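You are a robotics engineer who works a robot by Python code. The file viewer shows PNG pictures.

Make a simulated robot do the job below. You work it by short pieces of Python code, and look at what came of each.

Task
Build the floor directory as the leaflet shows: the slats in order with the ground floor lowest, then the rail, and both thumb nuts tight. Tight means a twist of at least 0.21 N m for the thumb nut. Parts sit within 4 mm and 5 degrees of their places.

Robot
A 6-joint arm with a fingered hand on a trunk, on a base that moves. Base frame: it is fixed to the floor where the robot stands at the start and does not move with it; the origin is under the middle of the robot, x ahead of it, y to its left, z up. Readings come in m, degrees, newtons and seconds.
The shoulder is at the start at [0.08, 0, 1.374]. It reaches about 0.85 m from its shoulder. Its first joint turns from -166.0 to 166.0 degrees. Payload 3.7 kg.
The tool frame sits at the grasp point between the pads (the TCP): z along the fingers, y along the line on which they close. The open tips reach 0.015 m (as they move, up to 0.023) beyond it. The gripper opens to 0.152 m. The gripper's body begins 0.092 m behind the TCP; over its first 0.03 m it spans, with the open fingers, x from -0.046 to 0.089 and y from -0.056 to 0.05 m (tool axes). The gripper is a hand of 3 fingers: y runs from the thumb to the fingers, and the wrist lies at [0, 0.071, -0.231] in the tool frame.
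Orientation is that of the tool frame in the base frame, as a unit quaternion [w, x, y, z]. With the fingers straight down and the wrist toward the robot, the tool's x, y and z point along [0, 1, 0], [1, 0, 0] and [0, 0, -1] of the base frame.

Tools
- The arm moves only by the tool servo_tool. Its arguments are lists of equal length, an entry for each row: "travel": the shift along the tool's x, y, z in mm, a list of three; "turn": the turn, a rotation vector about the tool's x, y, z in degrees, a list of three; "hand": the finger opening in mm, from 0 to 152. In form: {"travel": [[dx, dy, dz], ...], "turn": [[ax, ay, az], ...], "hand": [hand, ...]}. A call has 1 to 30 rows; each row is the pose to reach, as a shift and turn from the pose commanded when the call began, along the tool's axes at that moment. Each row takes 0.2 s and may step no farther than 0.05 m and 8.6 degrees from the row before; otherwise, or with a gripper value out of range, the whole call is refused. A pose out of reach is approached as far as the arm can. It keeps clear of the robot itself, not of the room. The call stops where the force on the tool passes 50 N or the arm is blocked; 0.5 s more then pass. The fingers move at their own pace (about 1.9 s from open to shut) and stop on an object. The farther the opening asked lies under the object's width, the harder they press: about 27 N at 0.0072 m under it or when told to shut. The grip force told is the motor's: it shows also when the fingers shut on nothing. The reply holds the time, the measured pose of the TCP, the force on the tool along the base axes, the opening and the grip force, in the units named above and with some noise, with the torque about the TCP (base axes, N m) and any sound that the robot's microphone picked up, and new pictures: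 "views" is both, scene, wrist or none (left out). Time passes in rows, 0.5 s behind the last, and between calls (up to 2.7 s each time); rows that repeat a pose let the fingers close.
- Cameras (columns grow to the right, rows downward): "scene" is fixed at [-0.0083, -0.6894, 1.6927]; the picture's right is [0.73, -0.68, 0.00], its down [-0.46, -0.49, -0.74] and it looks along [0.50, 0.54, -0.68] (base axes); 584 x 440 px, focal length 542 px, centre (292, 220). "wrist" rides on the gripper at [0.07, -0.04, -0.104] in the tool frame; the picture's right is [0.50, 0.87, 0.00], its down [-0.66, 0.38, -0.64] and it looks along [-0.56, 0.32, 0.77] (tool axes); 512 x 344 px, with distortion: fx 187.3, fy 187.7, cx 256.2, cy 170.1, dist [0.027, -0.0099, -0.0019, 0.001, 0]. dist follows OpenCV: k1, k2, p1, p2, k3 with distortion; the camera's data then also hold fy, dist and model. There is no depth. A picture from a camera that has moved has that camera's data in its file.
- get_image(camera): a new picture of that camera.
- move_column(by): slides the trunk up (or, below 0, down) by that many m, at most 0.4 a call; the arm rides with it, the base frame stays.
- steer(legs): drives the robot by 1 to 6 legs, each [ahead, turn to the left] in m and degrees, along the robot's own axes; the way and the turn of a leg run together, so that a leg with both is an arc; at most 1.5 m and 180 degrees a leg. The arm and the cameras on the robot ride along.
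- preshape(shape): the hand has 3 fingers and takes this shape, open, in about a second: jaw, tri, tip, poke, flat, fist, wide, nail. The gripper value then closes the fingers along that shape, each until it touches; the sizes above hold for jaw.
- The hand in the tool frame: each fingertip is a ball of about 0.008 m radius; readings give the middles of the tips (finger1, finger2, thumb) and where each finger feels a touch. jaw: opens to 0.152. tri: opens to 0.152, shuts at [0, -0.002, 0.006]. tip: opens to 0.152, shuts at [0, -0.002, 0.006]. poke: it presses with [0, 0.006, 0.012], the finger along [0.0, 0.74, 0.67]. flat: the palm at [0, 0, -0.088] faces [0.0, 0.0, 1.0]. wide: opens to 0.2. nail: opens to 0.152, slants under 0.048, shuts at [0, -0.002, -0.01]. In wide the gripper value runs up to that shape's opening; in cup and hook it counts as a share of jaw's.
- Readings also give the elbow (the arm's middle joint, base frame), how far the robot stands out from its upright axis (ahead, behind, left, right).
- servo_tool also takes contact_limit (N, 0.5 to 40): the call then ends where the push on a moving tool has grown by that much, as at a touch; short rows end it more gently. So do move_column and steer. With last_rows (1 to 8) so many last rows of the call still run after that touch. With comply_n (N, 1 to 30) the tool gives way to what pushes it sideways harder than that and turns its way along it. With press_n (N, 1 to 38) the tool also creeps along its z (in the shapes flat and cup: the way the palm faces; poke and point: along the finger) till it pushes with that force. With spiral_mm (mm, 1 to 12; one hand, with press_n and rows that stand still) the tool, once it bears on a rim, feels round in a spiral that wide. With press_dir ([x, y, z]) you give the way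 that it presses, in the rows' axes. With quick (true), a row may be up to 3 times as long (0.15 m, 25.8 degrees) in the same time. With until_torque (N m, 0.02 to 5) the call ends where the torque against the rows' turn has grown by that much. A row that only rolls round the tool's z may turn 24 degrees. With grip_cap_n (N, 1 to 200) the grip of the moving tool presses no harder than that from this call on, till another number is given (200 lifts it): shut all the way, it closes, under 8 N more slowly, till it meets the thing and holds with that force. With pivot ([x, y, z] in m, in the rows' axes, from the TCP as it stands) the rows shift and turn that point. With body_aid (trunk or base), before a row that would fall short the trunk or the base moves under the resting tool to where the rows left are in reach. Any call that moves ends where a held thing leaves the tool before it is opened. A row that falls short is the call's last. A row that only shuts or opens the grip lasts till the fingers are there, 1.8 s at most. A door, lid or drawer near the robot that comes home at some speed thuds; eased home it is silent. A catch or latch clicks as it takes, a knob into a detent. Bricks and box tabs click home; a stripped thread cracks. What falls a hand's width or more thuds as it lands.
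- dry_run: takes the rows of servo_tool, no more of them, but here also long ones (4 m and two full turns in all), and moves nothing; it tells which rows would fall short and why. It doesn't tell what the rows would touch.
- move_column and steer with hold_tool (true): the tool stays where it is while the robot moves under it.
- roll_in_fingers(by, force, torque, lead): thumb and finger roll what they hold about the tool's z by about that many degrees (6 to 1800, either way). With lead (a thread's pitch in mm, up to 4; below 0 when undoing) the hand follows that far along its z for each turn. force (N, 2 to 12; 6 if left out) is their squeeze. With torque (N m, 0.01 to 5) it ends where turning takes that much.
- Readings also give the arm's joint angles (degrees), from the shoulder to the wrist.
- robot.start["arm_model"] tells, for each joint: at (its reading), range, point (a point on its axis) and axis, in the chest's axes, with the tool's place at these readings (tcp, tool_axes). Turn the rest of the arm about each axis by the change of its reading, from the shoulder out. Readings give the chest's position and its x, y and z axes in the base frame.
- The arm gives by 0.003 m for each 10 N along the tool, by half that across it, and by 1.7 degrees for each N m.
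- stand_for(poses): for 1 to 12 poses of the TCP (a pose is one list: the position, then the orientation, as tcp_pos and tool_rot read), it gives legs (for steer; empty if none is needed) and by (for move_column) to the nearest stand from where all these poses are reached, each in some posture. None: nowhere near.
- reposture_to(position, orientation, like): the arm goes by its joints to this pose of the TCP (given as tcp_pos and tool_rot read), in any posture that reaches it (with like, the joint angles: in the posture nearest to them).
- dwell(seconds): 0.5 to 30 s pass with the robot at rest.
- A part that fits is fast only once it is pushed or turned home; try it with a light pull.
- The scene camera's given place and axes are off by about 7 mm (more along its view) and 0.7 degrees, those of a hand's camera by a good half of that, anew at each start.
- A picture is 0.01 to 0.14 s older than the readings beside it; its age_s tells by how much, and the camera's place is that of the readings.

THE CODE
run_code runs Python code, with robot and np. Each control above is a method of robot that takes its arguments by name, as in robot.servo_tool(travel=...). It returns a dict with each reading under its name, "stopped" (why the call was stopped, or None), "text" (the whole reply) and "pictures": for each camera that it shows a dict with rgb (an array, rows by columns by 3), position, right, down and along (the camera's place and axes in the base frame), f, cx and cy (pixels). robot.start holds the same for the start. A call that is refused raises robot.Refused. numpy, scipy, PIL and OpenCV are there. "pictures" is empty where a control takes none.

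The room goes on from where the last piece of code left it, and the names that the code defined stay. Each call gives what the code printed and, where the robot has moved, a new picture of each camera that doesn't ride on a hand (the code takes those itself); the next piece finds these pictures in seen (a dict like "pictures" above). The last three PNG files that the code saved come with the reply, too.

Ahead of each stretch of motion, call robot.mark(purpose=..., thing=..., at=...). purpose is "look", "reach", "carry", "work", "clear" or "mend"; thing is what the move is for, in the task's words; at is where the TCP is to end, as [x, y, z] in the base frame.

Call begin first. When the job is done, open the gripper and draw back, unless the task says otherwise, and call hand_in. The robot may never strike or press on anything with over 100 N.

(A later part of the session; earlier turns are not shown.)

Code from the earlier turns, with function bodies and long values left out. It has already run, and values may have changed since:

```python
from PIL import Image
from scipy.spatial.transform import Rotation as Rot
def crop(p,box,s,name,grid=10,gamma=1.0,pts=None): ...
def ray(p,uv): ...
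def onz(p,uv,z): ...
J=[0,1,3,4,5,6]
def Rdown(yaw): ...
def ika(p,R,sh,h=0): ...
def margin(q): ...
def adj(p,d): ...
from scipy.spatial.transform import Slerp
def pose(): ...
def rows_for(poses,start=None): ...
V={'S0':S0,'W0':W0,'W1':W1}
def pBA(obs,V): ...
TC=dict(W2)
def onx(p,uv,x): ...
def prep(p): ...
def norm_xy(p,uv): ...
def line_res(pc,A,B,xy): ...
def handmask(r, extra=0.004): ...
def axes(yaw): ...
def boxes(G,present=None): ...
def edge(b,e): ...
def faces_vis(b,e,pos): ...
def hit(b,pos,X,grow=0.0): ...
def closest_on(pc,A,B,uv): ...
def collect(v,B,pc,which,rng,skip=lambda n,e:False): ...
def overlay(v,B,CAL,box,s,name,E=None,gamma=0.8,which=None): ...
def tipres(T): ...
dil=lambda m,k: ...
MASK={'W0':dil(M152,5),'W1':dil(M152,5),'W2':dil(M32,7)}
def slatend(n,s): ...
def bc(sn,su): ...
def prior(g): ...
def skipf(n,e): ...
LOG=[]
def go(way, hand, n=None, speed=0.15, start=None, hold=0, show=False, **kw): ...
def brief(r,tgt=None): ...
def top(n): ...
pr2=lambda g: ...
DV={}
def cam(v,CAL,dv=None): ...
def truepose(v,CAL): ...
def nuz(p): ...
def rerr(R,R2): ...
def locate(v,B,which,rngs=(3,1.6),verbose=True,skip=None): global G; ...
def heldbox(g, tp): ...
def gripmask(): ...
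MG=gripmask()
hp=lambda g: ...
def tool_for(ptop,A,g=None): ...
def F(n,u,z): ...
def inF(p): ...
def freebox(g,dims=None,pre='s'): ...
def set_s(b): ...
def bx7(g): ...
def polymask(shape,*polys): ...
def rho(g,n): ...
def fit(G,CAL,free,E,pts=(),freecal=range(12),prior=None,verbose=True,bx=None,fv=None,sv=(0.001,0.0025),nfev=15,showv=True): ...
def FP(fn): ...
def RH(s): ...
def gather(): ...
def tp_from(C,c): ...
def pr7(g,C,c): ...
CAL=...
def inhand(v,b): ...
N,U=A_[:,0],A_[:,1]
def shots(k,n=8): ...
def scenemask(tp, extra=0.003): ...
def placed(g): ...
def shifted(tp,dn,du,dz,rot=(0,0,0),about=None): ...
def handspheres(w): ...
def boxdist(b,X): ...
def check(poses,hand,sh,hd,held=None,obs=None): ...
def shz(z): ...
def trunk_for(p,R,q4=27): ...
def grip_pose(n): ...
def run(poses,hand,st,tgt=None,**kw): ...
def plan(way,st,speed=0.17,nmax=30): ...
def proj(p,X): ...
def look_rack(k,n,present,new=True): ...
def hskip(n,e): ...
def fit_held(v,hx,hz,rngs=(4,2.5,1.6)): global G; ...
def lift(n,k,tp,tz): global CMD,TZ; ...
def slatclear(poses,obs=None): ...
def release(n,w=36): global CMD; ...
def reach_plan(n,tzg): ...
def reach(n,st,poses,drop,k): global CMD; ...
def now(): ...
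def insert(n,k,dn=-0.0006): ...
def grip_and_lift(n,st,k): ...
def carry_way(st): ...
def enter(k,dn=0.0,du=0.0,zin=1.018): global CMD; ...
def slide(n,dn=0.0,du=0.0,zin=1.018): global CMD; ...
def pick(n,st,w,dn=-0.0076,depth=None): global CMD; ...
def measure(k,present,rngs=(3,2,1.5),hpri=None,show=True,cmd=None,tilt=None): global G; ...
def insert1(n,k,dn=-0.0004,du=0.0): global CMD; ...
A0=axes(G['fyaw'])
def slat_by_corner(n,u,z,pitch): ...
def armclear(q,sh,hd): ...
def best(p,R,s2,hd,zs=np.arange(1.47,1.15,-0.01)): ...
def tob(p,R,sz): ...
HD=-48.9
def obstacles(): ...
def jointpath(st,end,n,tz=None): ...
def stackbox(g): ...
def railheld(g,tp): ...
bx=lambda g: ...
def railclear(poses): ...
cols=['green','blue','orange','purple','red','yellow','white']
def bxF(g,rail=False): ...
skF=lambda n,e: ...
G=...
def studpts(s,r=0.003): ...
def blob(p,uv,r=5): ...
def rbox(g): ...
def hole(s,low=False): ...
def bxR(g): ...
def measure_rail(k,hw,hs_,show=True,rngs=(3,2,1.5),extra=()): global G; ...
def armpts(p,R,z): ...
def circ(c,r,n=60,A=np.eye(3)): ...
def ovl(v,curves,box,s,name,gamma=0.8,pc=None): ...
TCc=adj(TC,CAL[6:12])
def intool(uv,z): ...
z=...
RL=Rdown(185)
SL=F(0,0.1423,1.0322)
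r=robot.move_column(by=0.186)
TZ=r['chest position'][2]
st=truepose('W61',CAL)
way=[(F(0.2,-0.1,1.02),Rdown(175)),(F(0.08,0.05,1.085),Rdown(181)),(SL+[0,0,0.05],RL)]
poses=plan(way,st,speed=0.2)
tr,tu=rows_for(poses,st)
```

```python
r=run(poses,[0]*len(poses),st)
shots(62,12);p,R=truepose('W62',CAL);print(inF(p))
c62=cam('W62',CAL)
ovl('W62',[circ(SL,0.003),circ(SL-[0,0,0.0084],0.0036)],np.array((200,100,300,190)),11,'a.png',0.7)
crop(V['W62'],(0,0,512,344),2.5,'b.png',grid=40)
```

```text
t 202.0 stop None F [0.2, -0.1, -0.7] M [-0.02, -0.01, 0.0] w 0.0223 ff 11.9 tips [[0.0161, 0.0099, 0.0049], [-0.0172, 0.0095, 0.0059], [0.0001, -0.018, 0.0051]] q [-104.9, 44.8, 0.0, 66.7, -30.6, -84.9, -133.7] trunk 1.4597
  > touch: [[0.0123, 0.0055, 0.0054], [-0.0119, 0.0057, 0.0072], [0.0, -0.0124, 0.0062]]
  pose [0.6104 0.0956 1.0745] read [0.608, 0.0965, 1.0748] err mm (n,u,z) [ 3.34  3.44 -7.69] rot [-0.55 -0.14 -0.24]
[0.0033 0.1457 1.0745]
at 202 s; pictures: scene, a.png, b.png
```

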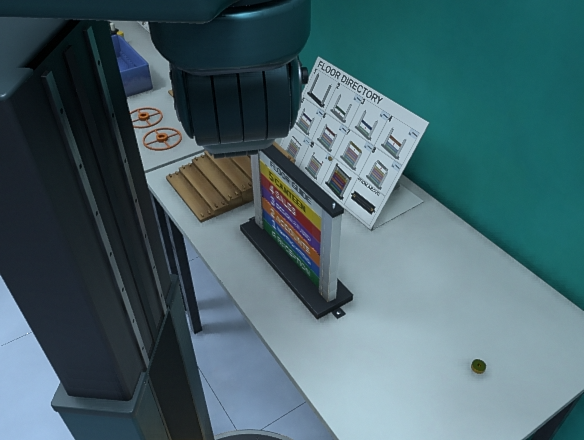

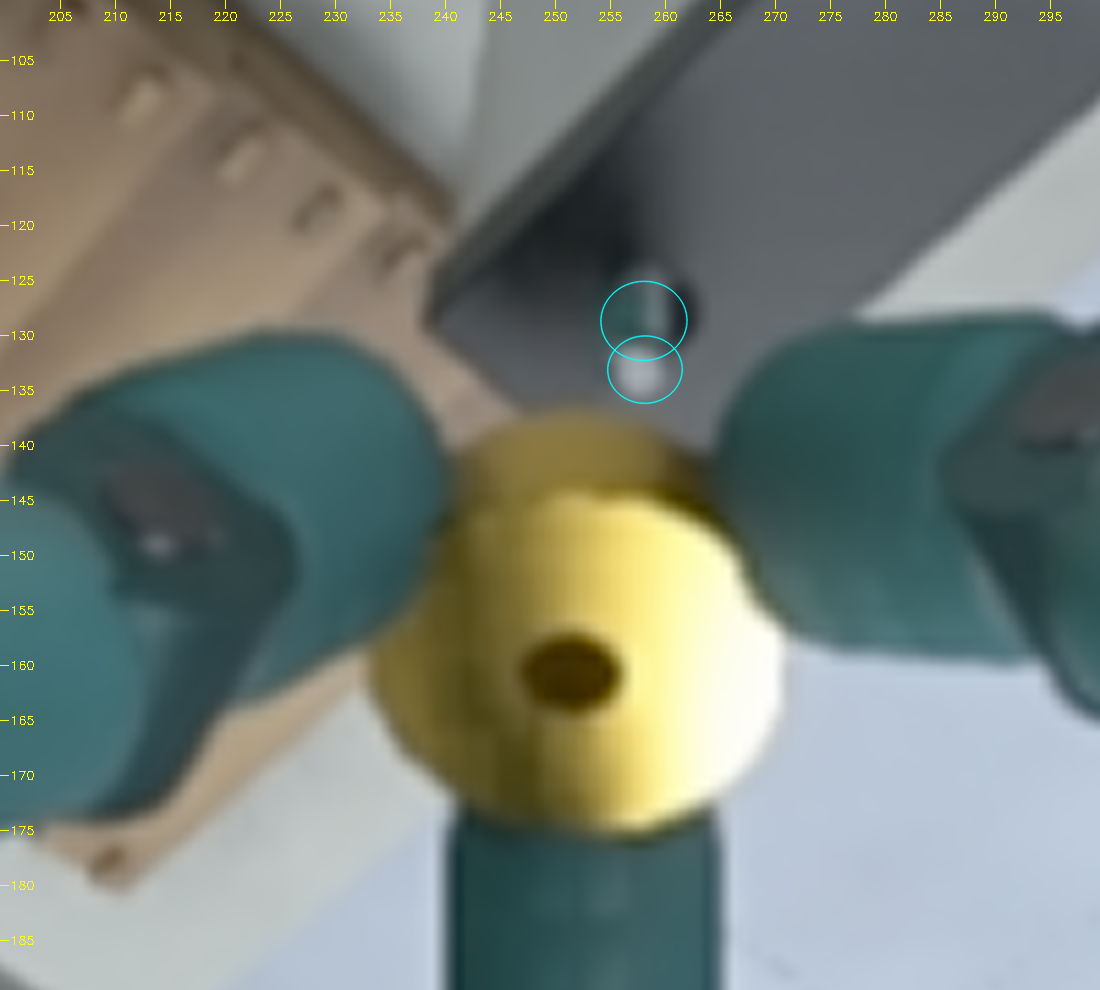

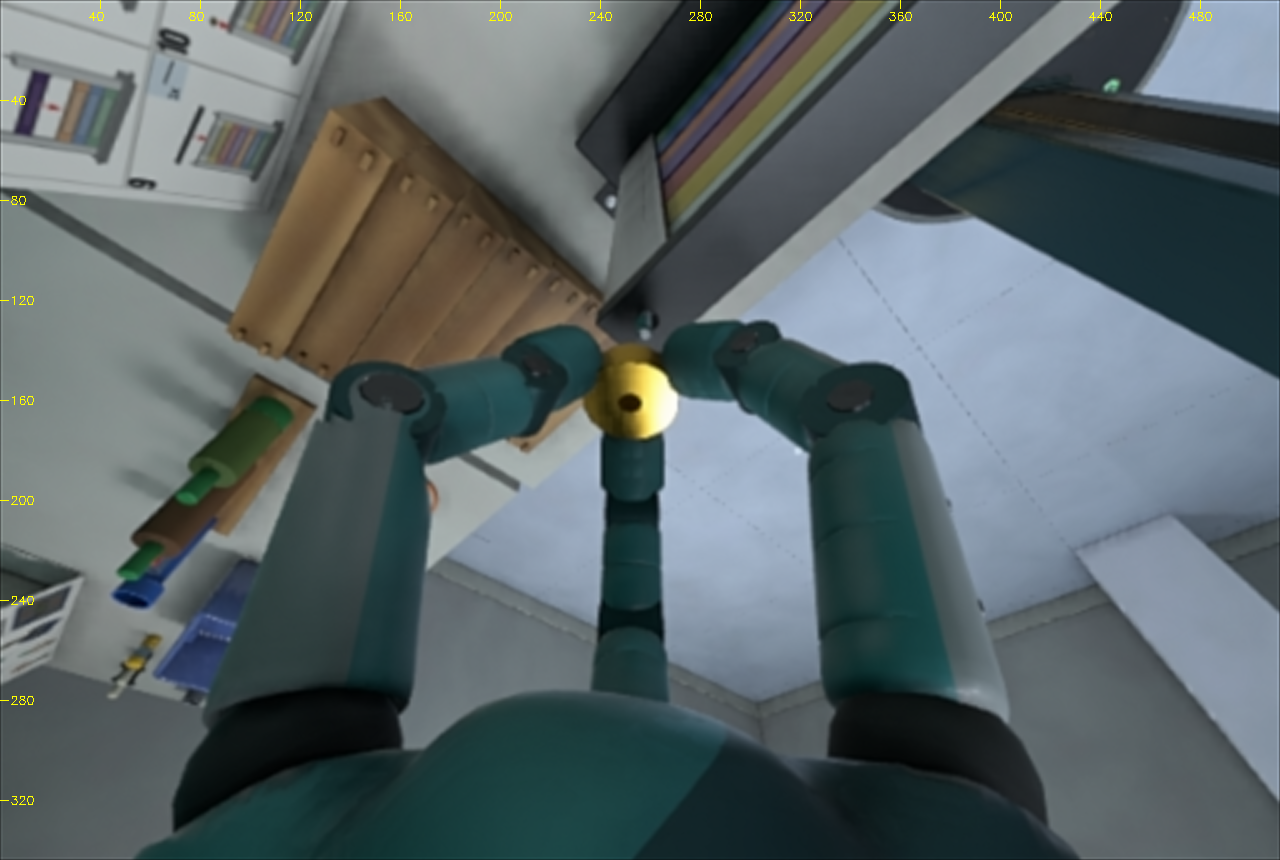

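```python
st=truepose('W62',CAL)
Xs=onz(c62,(257.7,132.9),1.032);print('stud',inF(Xs))
nt=intool((251.45,160.6),0.0022);print('nut top in tool',nt*1000)
nb=nt+[0,0,0.013]
tp=np.r_[Xs[:2],1.0322+0.003]-RL@nb
print(inF(tp))
poses=go([(tp+[0,0,0.008],RL),(tp,RL)],0,n=4,start=st,show=True)[0]
r=run(poses,[0]*4,st)
shots(63,12);p,R=truepose('W63',CAL);print(inF(p),'nut mouth from stud',nuz(p+R@nb-Xs))
c63=cam('W63',CAL)
def railbox():return (F(0,0,1.0122+0.0058),A0,np.array([0.013,0.157,0.0058]))
overlay('W62',{'r':railbox()},CAL,np.array((200,40,360,180)),7,'a.png')
overlay('W63',{'r':railbox()},CAL,np.array((200,40,360,180)),7,'b.png')
```

```text
stud [0.0004 0.1425 1.032 ]
nut top in tool [-0.6045 -0.1939  2.2   ]
[0.0003 0.1418 1.0504]
t 203.3 stop None F [1.0, 0.4, -1.1] M [-0.01, 0.0, 0.01] w 0.0223 ff 11.9 tips [[0.0158, 0.0091, 0.0051], [-0.0172, 0.0095, 0.0059], [0.0001, -0.018, 0.0051]] q [-104.9, 41.8, 0.0, 67.8, -30.4, -82.6, -132.1] trunk 1.4597
  > touch: [[0.0117, 0.006, 0.0053], [-0.0121, 0.0062, 0.0064], [-0.0005, -0.0124, 0.0063]]
  pose [0.6046 0.0919 1.0529] read [0.6025, 0.0929, 1.054] err mm (n,u,z) [-2.08 -0.77  2.47] rot [ 0.33 -0.07 -0.19]
[-0.0017  0.1411  1.0529] nut mouth from stud [-2.06 -0.68  5.67]
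at 203 s; pictures: scene, a.png, b.png
```

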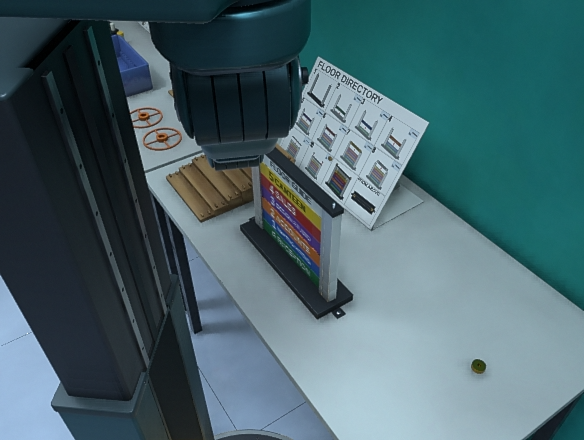

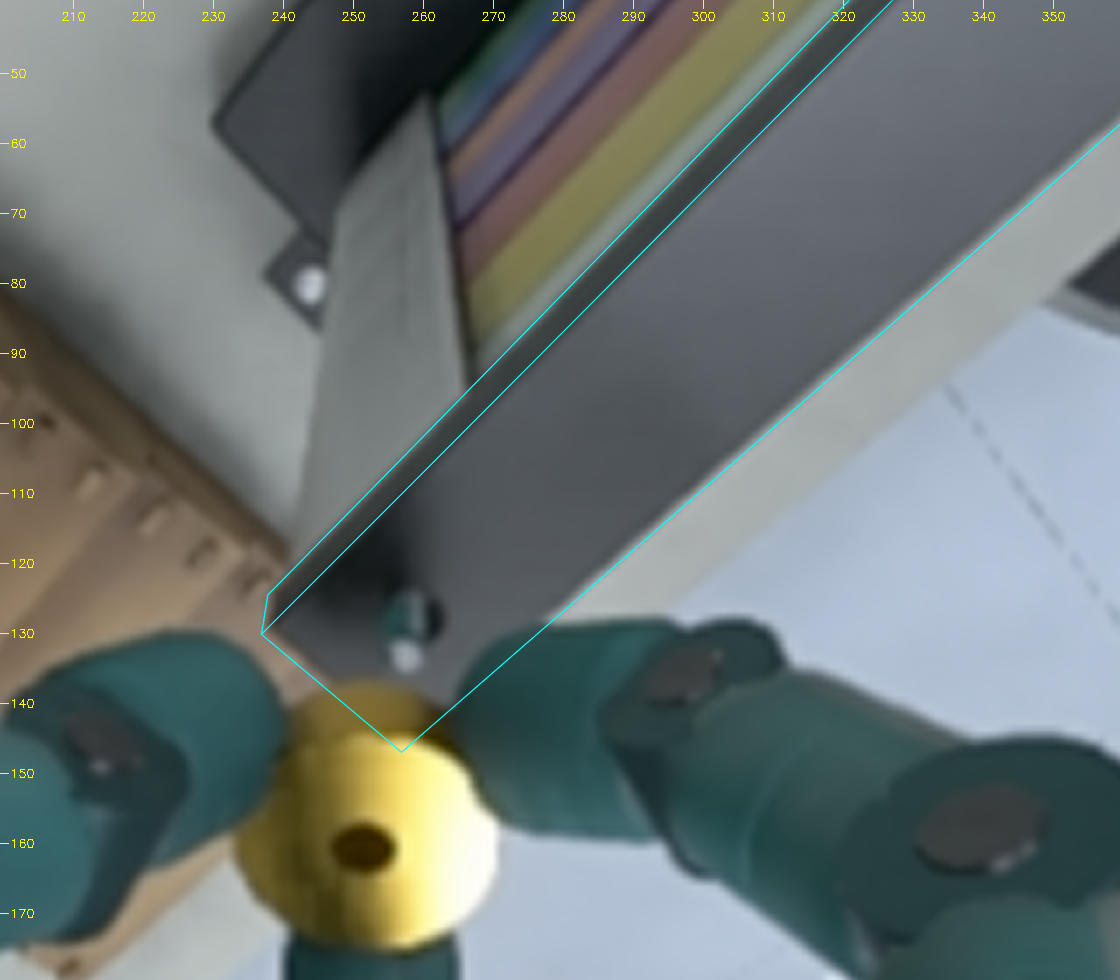

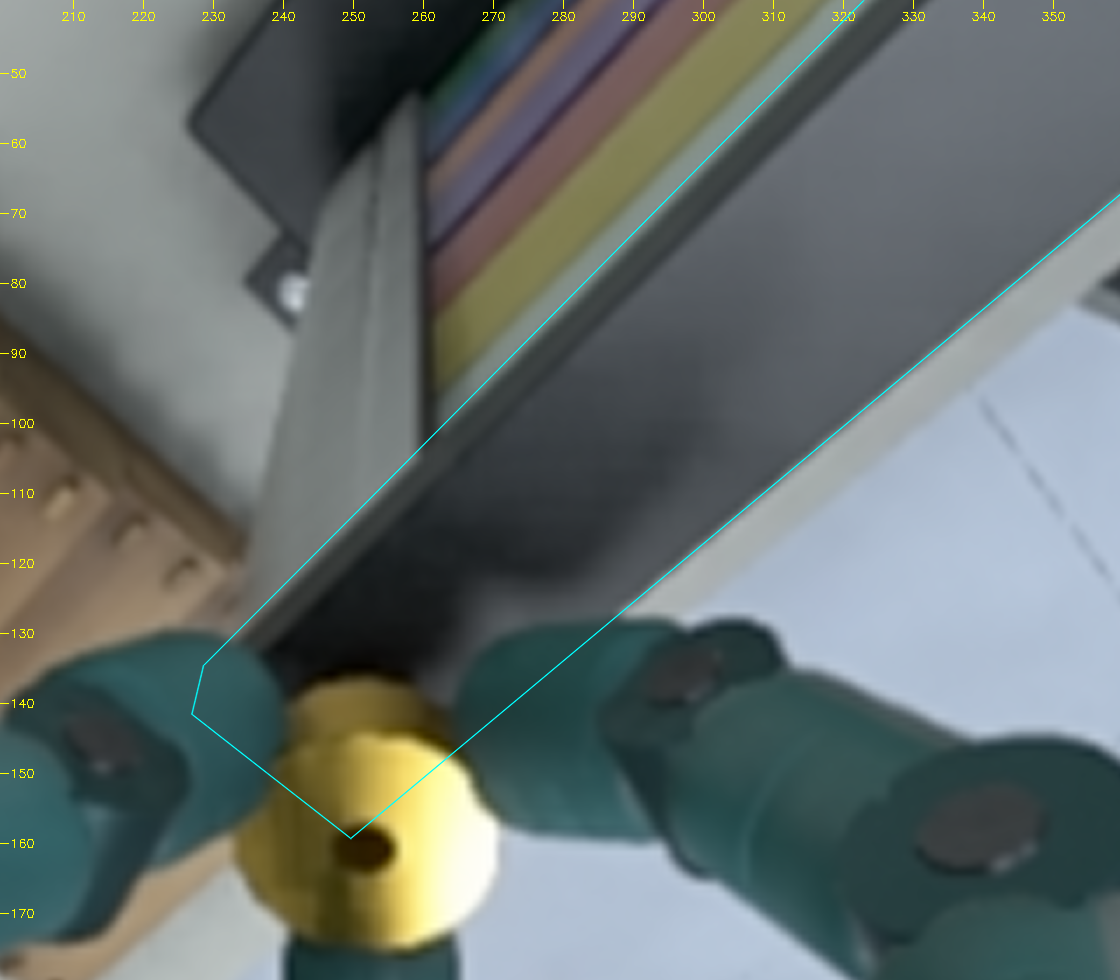

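```python
print(MG.shape,MG.dtype,MG.mean(),list(bxF(G)),list(bxR(G)))
Image.fromarray((MG*255).astype(np.uint8)).save('a.png')
```

```text
(344, 512) bool 0.38259674781976744 ['base', 'postL', 'postR', 'green', 'blue', 'orange', 'purple', 'red', 'yellow', 'white', 'table'] ['base', 'postL', 'postR', 'green', 'blue', 'orange', 'purple', 'red', 'yellow', 'white', 'table', 'hrail']
at 203 s; pictures: a.png
```

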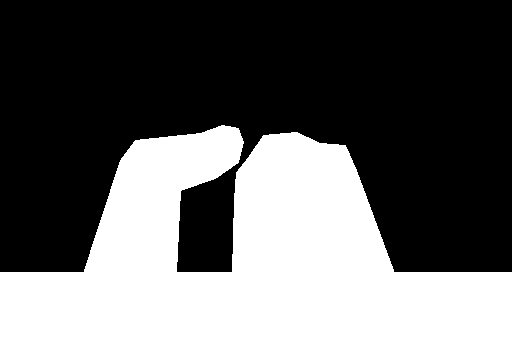

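```python
MN=polymask((344,512),[[70,344],[80,270],[125,145],[200,135],[222,125],[238,128],[241,133],[262,133],[268,125],[300,123],[318,130],[355,140],[372,150],[415,280],[440,344]])
def bxN():
    B=bxF(G);B['rail2']=railbox();return B
skN=lambda n,e:(n.startswith('post') and e[0]!=2) or (n=='table' and e!=(1,-1,1)) or (n in cols)
def loc(v,post='postL',name=None,box=(150,0,450,190),s=4,rngs=(3,2,1.3)):
    MASK[v]=MN;B=bxN();E=locate(v,B,['rail2','base','table',post],rngs=rngs,skip=skN)
    if name:overlay(v,{n:B[n] for n in('rail2','base','table',post)},CAL,np.array(box),s,name,E)
    print(v,'DV',(DV[v]*1000).round(2),'tcp',inF(truepose(v,CAL)[0]));return E
loc('W62',name='a.png');loc('W63',name='b.png')
Xs=onz(cam('W62',CAL),(257.7,132.9),1.032);print('stud',inF(Xs))
p,R=truepose('W63',CAL);print('nut mouth from stud',nuz(p+R@nb-Xs),'tilt',np.degrees(np.array([N,U])@R[:,2]))
```

```text
cost 16.2 
W62 272 med 0.14 [ 0.4 -0.2 -2.  -1.9  1.3  0.7]
W62 DV [ 0.39 -0.23 -1.95 -1.94  1.31  0.75] tcp [0.0038 0.1445 1.076 ]
cost 15.2 
W63 282 med 0.13 [ 0.6 -1.2 -1.6 -2.7  1.1  0.3]
W63 DV [ 0.6  -1.22 -1.65 -2.7   1.12  0.3 ] tcp [-0.0011  0.1393  1.0536]
stud [0.0001 0.1418 1.032 ]
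nut mouth from stud [-1.2  -1.74  6.36] tilt [-0.0828  0.4029]
at 203 s; pictures: a.png, b.png
```

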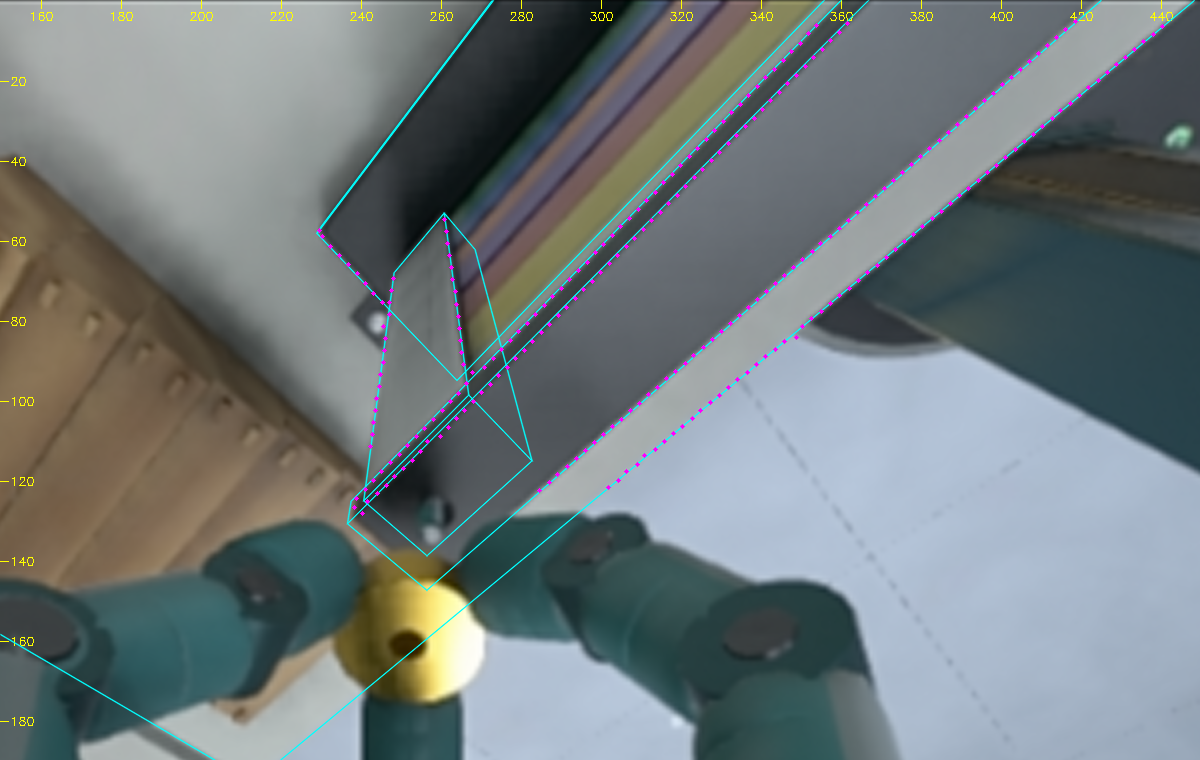

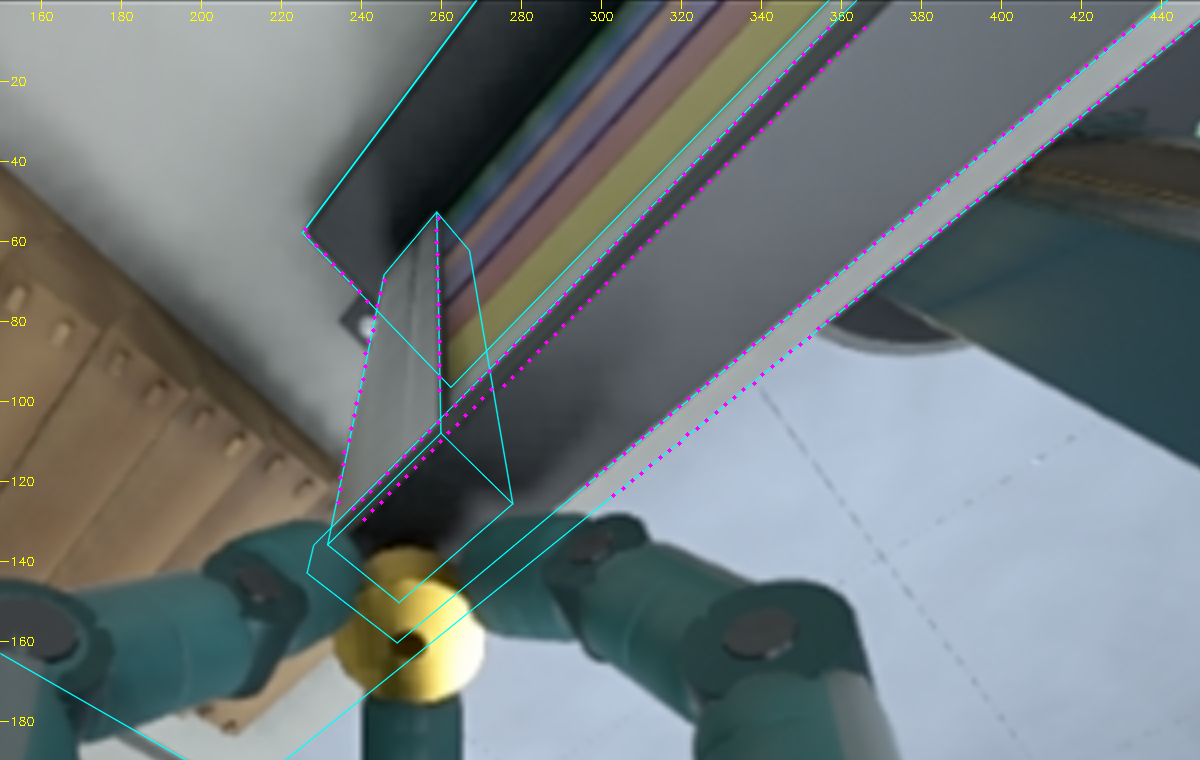

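```python
st=truepose('W63',CAL)
poses=[shifted(st,0.0011,0.0019,-0.002)]+[shifted(st,0.0011,0.0019,-d) for d in (0.004,0.0055,0.007,0.0085,0.010,0.0115,0.013)]
r=run(poses,[0]*len(poses),st,contact_limit=3)
shots(64,12);loc('W64',name='a.png')
p,R=truepose('W64',CAL);print('nut mouth from stud',nuz(p+R@nb-Xs),'tilt',np.degrees(np.array([N,U])@R[:,2]))
crop(V['W64'],(210,115,295,195),12,'b.png',gamma=0.7)
```

```text
t 205.5 stop stopped in row 8: the force on the tool changed by as much as was asked; the commanded pose now lies on the row's line, as far along as the tool got F [0.2, -1.6, 0.1] M [-0.01, -0.01, -0.02] w 0.0226 ff 12.2 tips [[0.016, 0.0097, 0.0059], [-0.0172, 0.0095, 0.0059], [0.0001, -0.018, 0.0051]] q [-104.8, 42.0, 0.0, 65.5, -30.5, -80.7, -131.2] trunk 1.4597
  > touch: [[0.0126, 0.0068, 0.0045], [-0.0116, 0.0061, 0.0068], [0.0001, -0.0126, 0.0059]]
  > stopped in row 8: the force on the tool changed by as much as was asked; the commanded pose now lies on the row's line, as far along as the tool got
  pose [0.6075 0.0925 1.0457] read [0.6054, 0.0932, 1.0451] err mm (n,u,z) [1.02 0.94 5.1 ] rot [-0.05 -0.29 -0.18]
cost 23.8 
W64 225 med 0.23 [ 0.7 -2.4  1.4 -3.6  2.6 -3.2]
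W64 DV [ 0.72 -2.43  1.39 -3.59  2.61 -3.25] tcp [0.0007 0.141  1.0433]
nut mouth from stud [ 0.62 -0.01 -3.88] tilt [0.0651 0.4977]
at 206 s; pictures: scene, a.png, b.png
```

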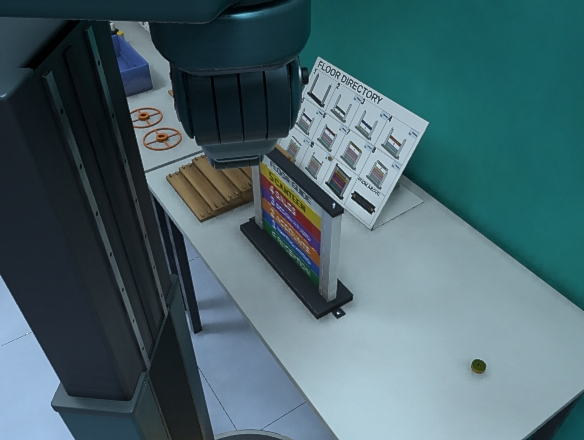

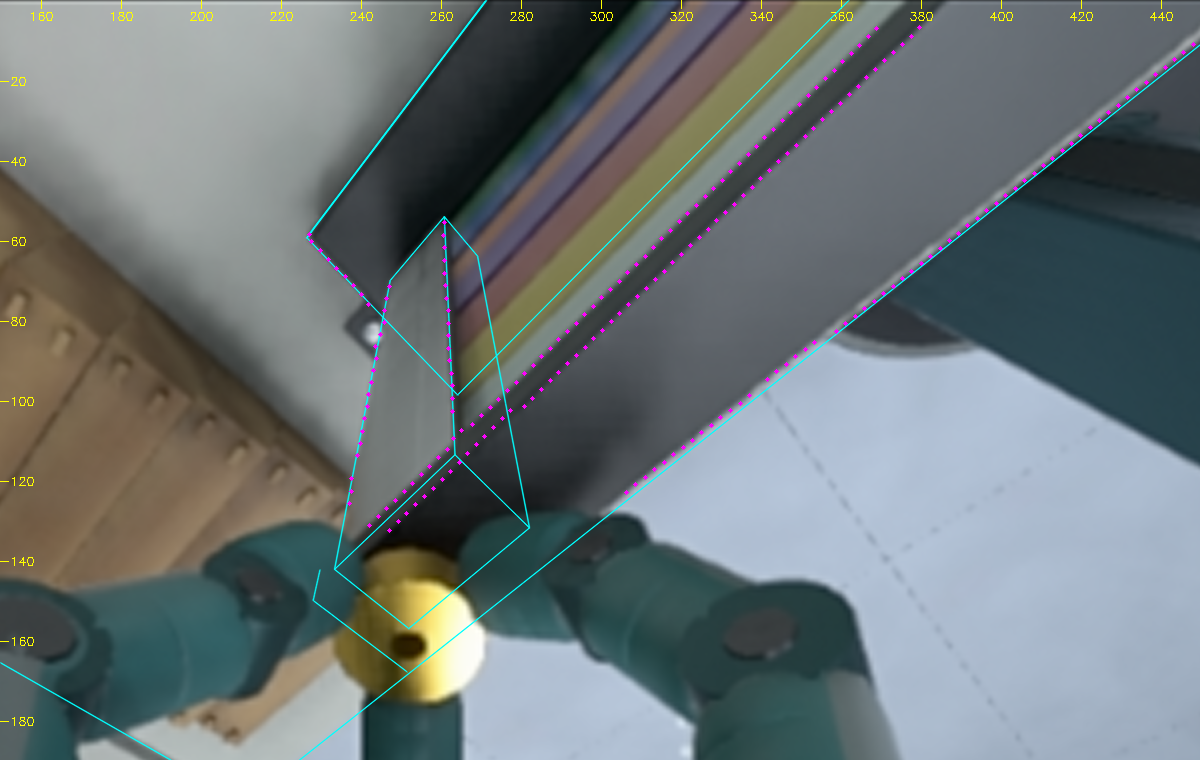

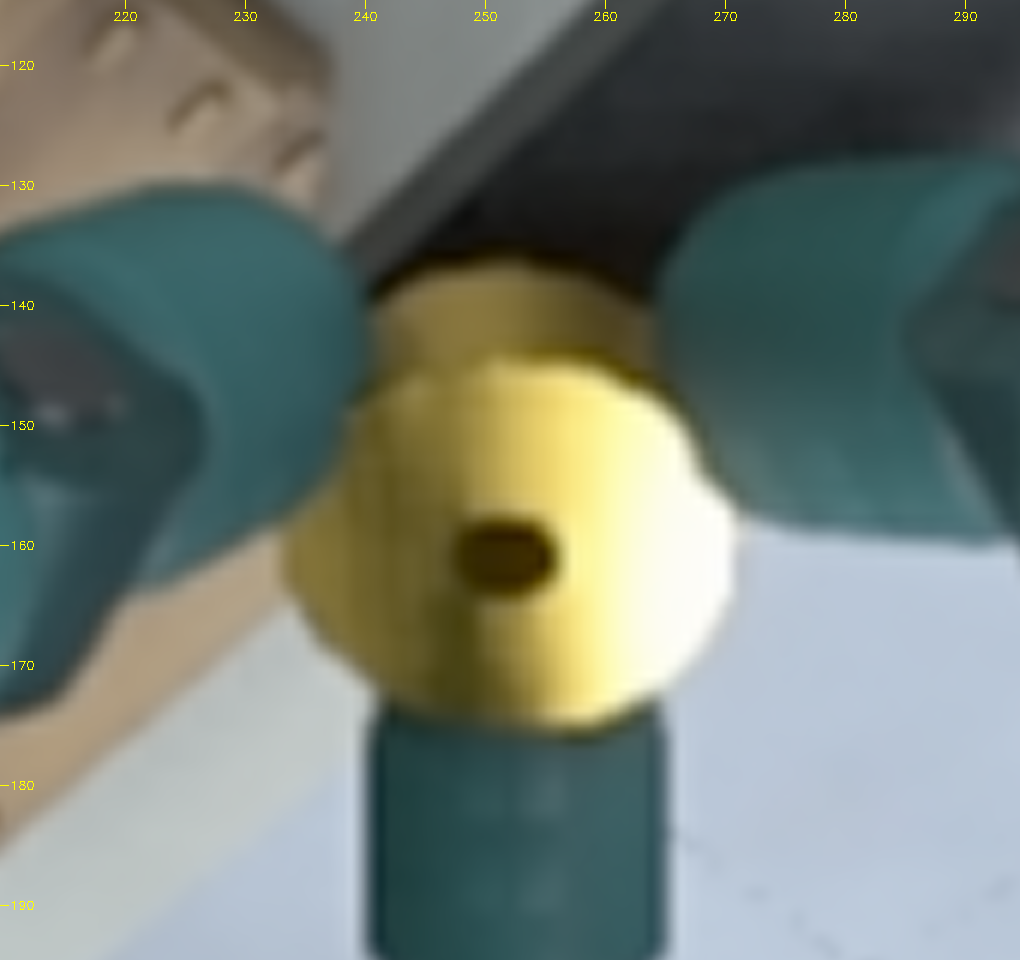

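```python
def loc(v,post='postL',name=None,box=(150,0,450,190),s=4,rngs=(3,2,1.3),tab=True):
    MASK[v]=MN;B=bxN();DV.pop(v,None);wh=['rail2','base',post]+(['table'] if tab else []);E=locate(v,B,wh,rngs=rngs,skip=skN)
    if name:overlay(v,{n:B[n] for n in wh},CAL,np.array(box),s,name,E)
    print(v,'DV',(DV[v]*1000).round(2),'tcp',inF(truepose(v,CAL)[0]));return E
loc('W64',tab=False);p,R=truepose('W64',CAL);print('nut mouth from stud',nuz(p+R@nb-Xs))
robot.mark(purpose='work',thing='thumb nut',at=[round(float(x),4) for x in F(0,0.1423,1.039)])
r=robot.roll_in_fingers(by=360,lead=1.5,torque=0.28);print(r['text'])
shots(65,12)
crop(V['W65'],(190,95,315,215),9,'b.png',gamma=0.7)
```

```text
cost 23.8 
W64 225 med 0.23 [ 0.7 -2.4  1.4 -3.6  2.6 -3.2]
W64 DV [ 0.72 -2.43  1.39 -3.59  2.61 -3.25] tcp [0.0007 0.141  1.0433]
nut mouth from stud [ 0.62 -0.01 -3.88]
clock: 269.8
tcp_pos: [0.6051, 0.0933, 1.0425]
tool_rot: [0.006, -0.535, 0.845, 0.008]
ft_force: [-0.5, -0.6, 0.0]
mean force: [-0.5, 0.07, 0.55]
moment: [-0.02, -0.01, 0.01]
gripper_width: 0.0325
finger_force: 0.0
shape: tip
fingertips: [[0.0207, 0.0123, 0.0064], [-0.0225, 0.0132, 0.006], [0.0001, -0.0245, 0.0054]]
joint angles: [-106.1, 49.5, 0.0, 49.9, -39.2, -91.8, -101.1]
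elbow: [0.3963, -0.1048, 1.264]
trunk travel left (down, up): [-0.82, 0.02]
robot x, y, heading: [0.1911, -0.2795, -48.7]
stands out: [0.268, 0.268, 0.607, 0.304]
chest position: [0.1927, -0.2777, 1.4597]
chest axes: [[0.6564, -0.7545, 0.0], [0.7545, 0.6564, -0.0002], [0.0001, 0.0001, 1.0]]
fingers rolled: 310.0
strokes: 10
at 270 s; pictures: scene, b.png
```

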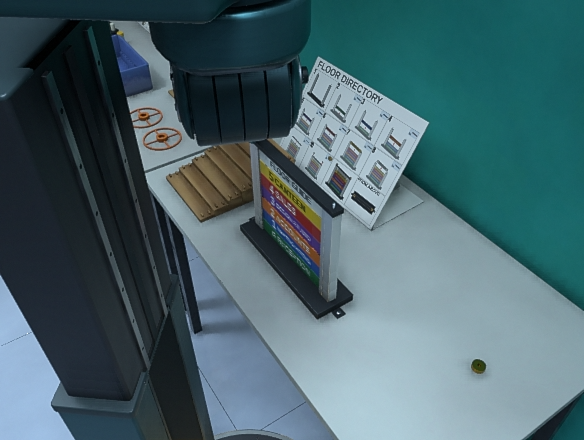

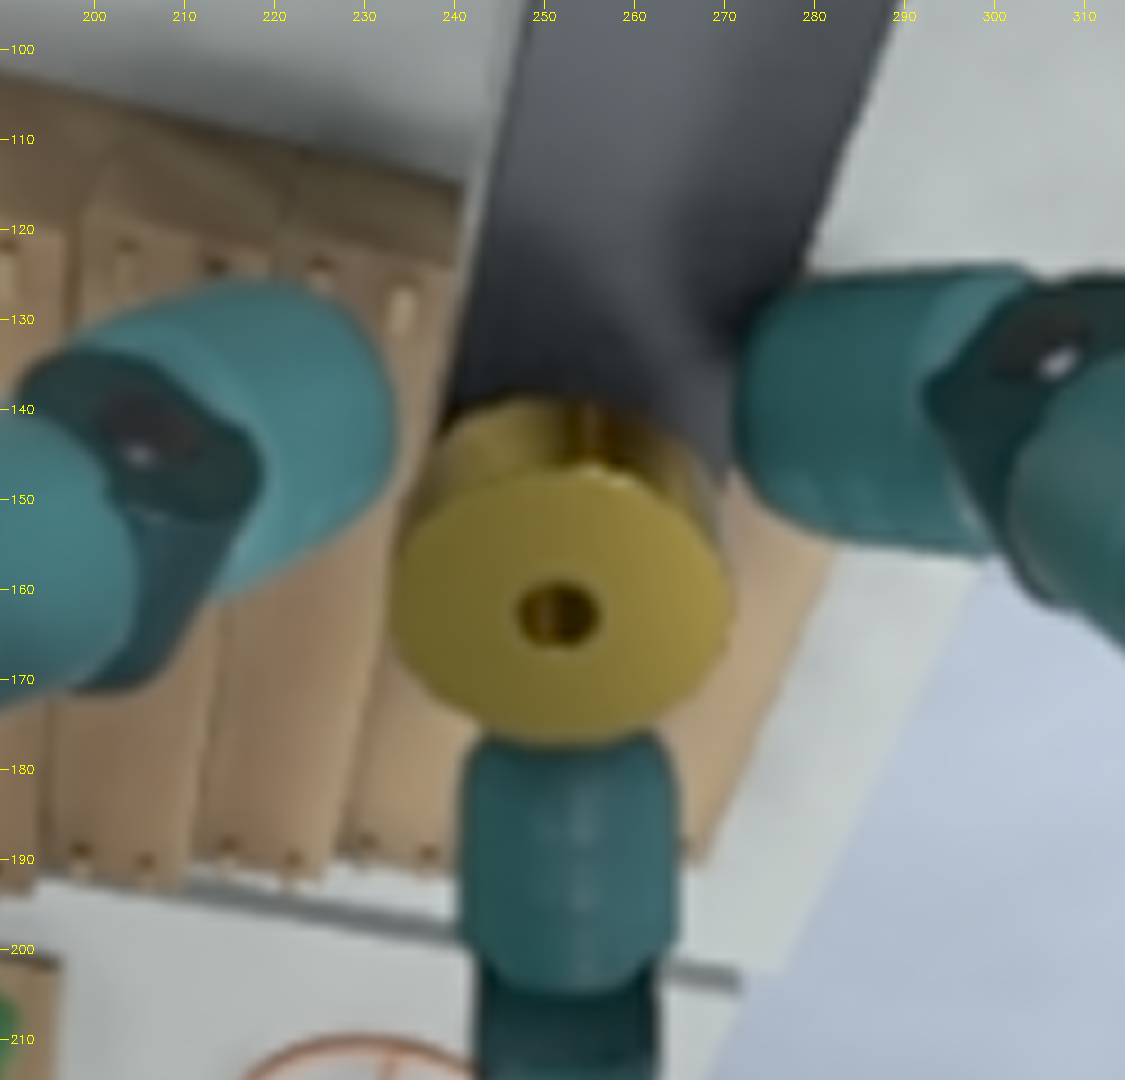

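```python
MO=polymask((344,512),[[60,344],[70,270],[115,145],[195,130],[222,120],[236,128],[241,135],[266,135],[272,121],[305,120],[330,128],[365,140],[385,150],[425,280],[440,344]])
MN=MO|MN
loc('W65',name='a.png',box=(130,0,430,190))
def nut_z(v,uv,S=F(0,0.142,0)):
    o,d=ray(cam(v,CAL),uv);t=((S-o)[:2]@d[:2])/(d[:2]@d[:2]);X=o+t*d;return inF(X)
print('W64',nut_z('W64',(251.7,160.9)),'W65',nut_z('W65',(251.6,162.9)))
for v,uv in(('W64',(251.7,160.9)),('W65',(251.6,162.9))):
    o,d=ray(TCc,uv);t=((np.zeros(3)-o)[:2]@d[:2])/(d[:2]@d[:2]);print(v,(o+t*d)*1000)
p,R=truepose('W65',CAL);print(np.degrees(np.arctan2(R[1,1],R[0,1])),np.degrees(np.array([N,U])@R[:,2]))
crop(V['W65'],(0,0,512,344),2.5,'b.png',grid=40)
```

```text
cost 16.6 
W65 152 med 0.14 [ 0.3 -1.1  0.6  0.6  2.5  2.9]
W65 DV [ 0.28 -1.06  0.63  0.62  2.52  2.93] tcp [0.0008 0.1416 1.0417]
W64 [0.0001 0.1421 1.0405] W65 [0.0009 0.1422 1.0421]
W64 [-0.1205 -0.2328  1.2569]
W65 [-0.1306 -0.2524 -1.0909]
154.60607910041816 [-0.2778  1.0665]
at 270 s; pictures: a.png, b.png
```

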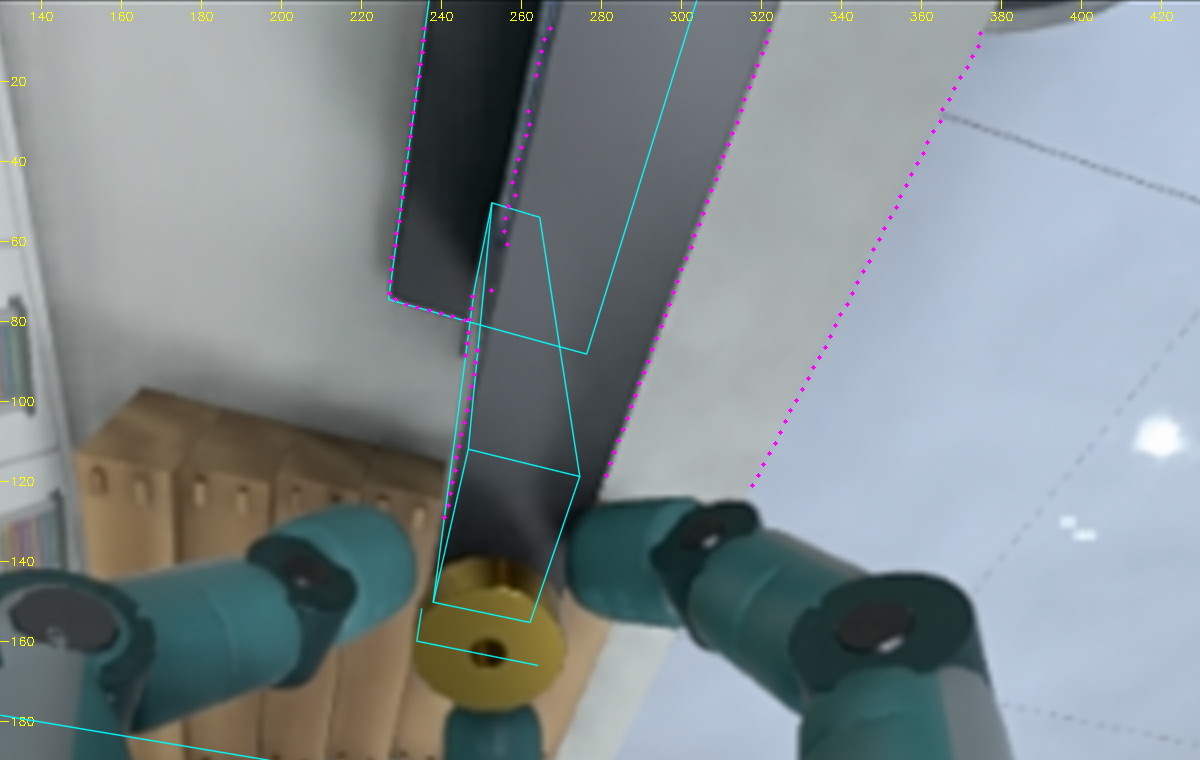

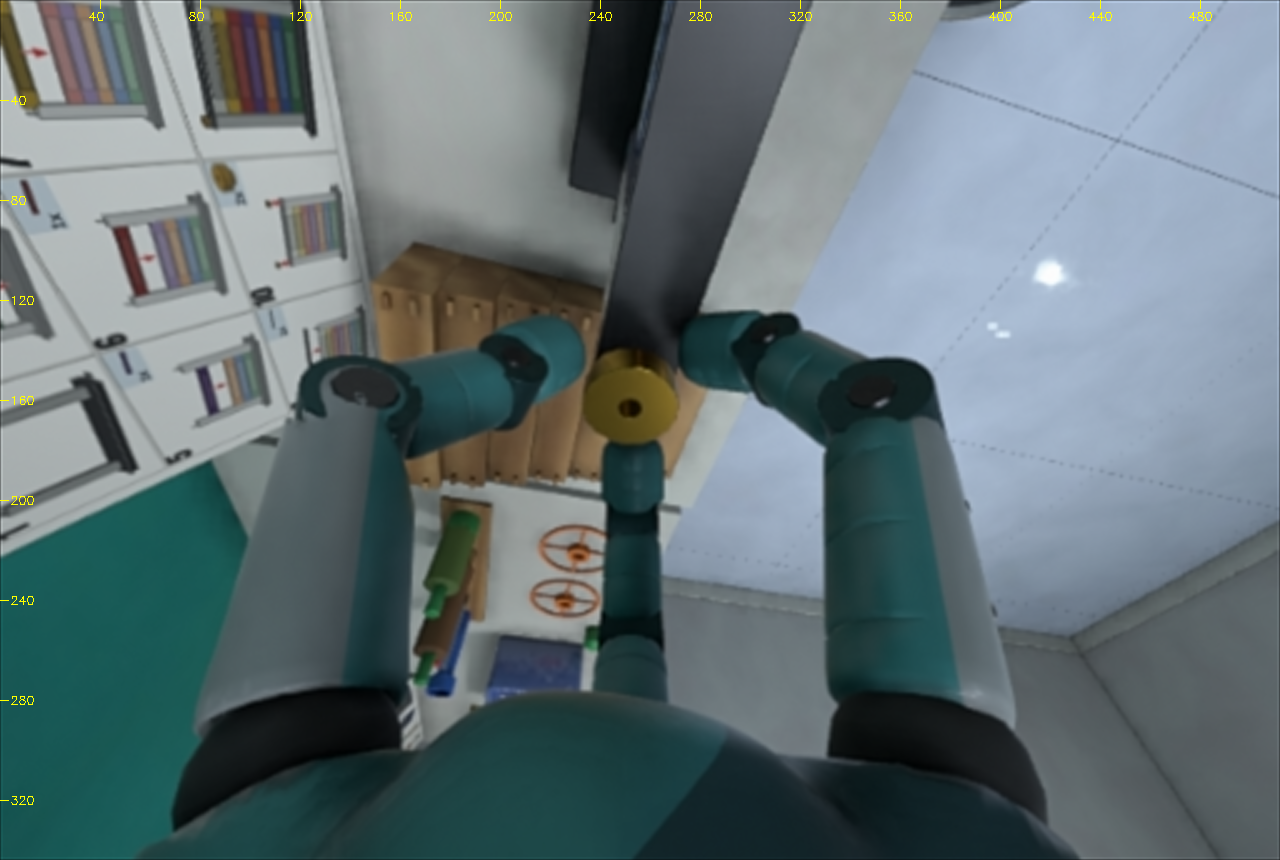

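```python
c=cam('S65',CAL);S0=F(0,0.1423,1.042)
ovl('S65',[circ(S0,0.014),circ(S0-[0,0,0.009],0.014),circ(F(0,0.1423,1.0238),0.0036)],np.array((230,120,290,170)),16,'a.png',0.6)
def psirange(p,sh,hd,m=4):
    ok=[]
    for psi in range(-60,330,2):
        s=ika(p,Rdown(psi),sh,hd)
        if s is None:ok.append(None);continue
        ok.append(s[0] if margin(s[0])>m and s[0][3]>25 else None)
    runs=[];a=None
    for i,q in enumerate(ok+[None]):
        brk=q is None or (i>0 and ok[i-1] is not None and np.abs(q-ok[i-1])[J].max()>30)
        if brk and a is not None:runs.append((-60+2*a,-60+2*(i-1)));a=None
        if q is not None and a is None:a=i
    return runs
for tz in (1.478,1.46,1.42,1.38,1.34):
    print(tz,'L',psirange(F(0,0.1423,1.042),shz(tz),HD),'R',psirange(F(0,-0.1423,1.042),shz(tz),HD))
print('generic: shoulder at distance d along -x')
for tz in (1.478,1.44,1.40):
    print(tz,[(d,psirange(np.array([d,0,1.042]),np.array([0,0,tz]),0)) for d in (0.35,0.4,0.45,0.5,0.55)])
```

```text
1.478 L [(-60, -40), (140, 218), (242, 320)] R [(138, 192), (218, 274)]
1.46 L [(-60, -36), (136, 218), (242, 324)] R [(144, 192), (220, 268)]
1.42 L [(-60, -26), (126, 218), (242, 328)] R [(160, 190), (222, 252)]
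1.38 L [(-60, -30), (130, 216), (244, 328)] R []
1.34 L [(-60, -44), (144, 216), (244, 316)] R []
generic: shoulder at distance d along -x
1.478 [(0.35, [(112, 166), (194, 248)]), (0.4, [(104, 166), (194, 256)]), (0.45, [(96, 168), (192, 264)]), (0.5, [(82, 168), (192, 278)]), (0.55, [(80, 168), (192, 280)])]
1.44 [(0.35, [(124, 164), (196, 236)]), (0.4, [(116, 166), (194, 244)]), (0.45, [(106, 166), (194, 254)]), (0.5, [(94, 166), (194, 266)]), (0.55, [(68, 168), (192, 292)])]
1.4 [(0.35, [(146, 162), (198, 214)]), (0.4, [(132, 164), (196, 228)]), (0.45, [(118, 164), (196, 242)]), (0.5, [(104, 166), (194, 256)]), (0.55, [(84, 166), (194, 276)])]
at 270 s; pictures: a.png
```

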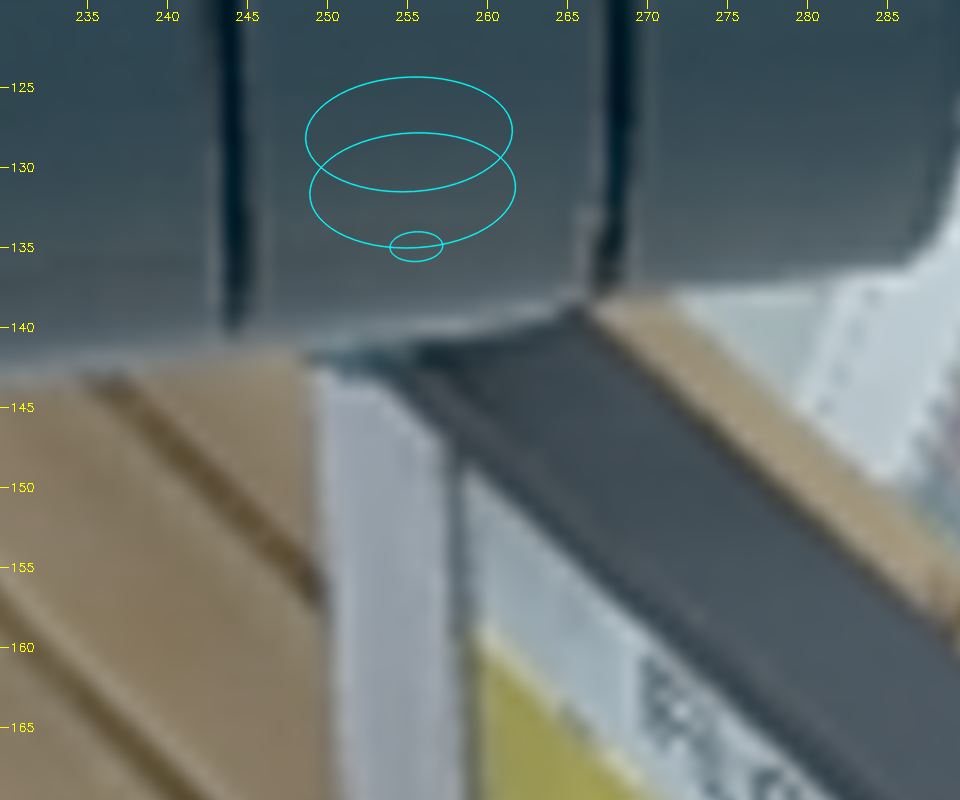

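```python
st=truepose('W65',CAL)
def psi_of(R):return np.degrees(np.arctan2(R[1,1],R[0,1]))%360
ps0=psi_of(st[1]);pc_=F(0.0001,0.1419,1.0428)
poses=[(pc_,Rdown(ps0))]+[(pc_,Rdown(x)) for x in np.linspace(ps0,214,4)[1:]]
tr,tu=rows_for(poses,st);print(tr,tu)
print(robot.dry_run(travel=tr,turn=tu,hand=[40]*4)['text'])
```

```text
[[-0.126, 0.751, -1.105], [-0.126, 0.751, -1.105], [-0.126, 0.751, -1.105], [-0.126, 0.751, -1.105]] [[0.553, 0.953, -0.005], [0.383, 1.039, -19.802], [0.201, 1.106, -39.599], [0.008, 1.153, -59.397]]
every row is in reach
fingertips at the last pose, as now bent (base frame): [[0.607, 0.069, 1.037], [0.582, 0.104, 1.037], [0.625, 0.106, 1.037]]
at 270 s; pictures: scene
```

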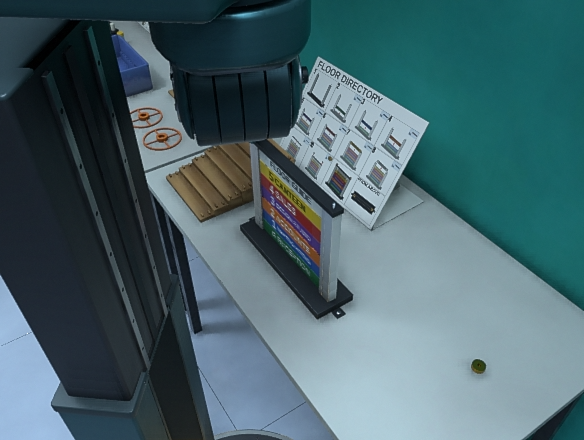

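```python
Rm=Slerp([0,1],Rot.from_matrix([Rdown(ps0),st[1]]))(0.6).as_matrix();st=(st[0],Rm)
tr,tu=rows_for(poses,st)
r=robot.servo_tool(travel=tr,turn=tu,hand=[40]*4);LOG.append(r);brief(r,poses[-1])
shots(66,12);loc('W66',name='a.png',box=(130,0,512,220),s=3)
crop(V['W66'],(190,95,315,215),9,'b.png',gamma=0.7)
p,R=truepose('W66',CAL);print(psi_of(R),np.degrees(np.array([N,U])@R[:,2]))
```

```text
t 271.8 stop None F [0.8, -0.3, 0.3] M [0.02, -0.01, 0.03] w 0.0394 ff 0.1 tips [[0.0234, 0.0137, 0.0065], [-0.0248, 0.0143, 0.0066], [0.0, -0.0279, 0.0058]] q [-101.3, 37.7, 0.0, 73.6, -12.3, -72.8, -161.7] trunk 1.4597
  pose [0.6066 0.0912 1.0436] read [0.6055, 0.0929, 1.0423] err mm (n,u,z) [ 0.26 -1.18  0.83] rot [ 0.33 -0.01 -0.32]
cost 7.5 
W66 245 med 0.11 [-0.  -1.1 -1.  -1.5  0.2  0.4]
W66 DV [-0.   -1.12 -1.02 -1.51  0.24  0.39] tcp [0.0017 0.1403 1.0438]
213.66771750883078 [-0.0837  0.3318]
at 272 s; pictures: scene, a.png, b.png
```

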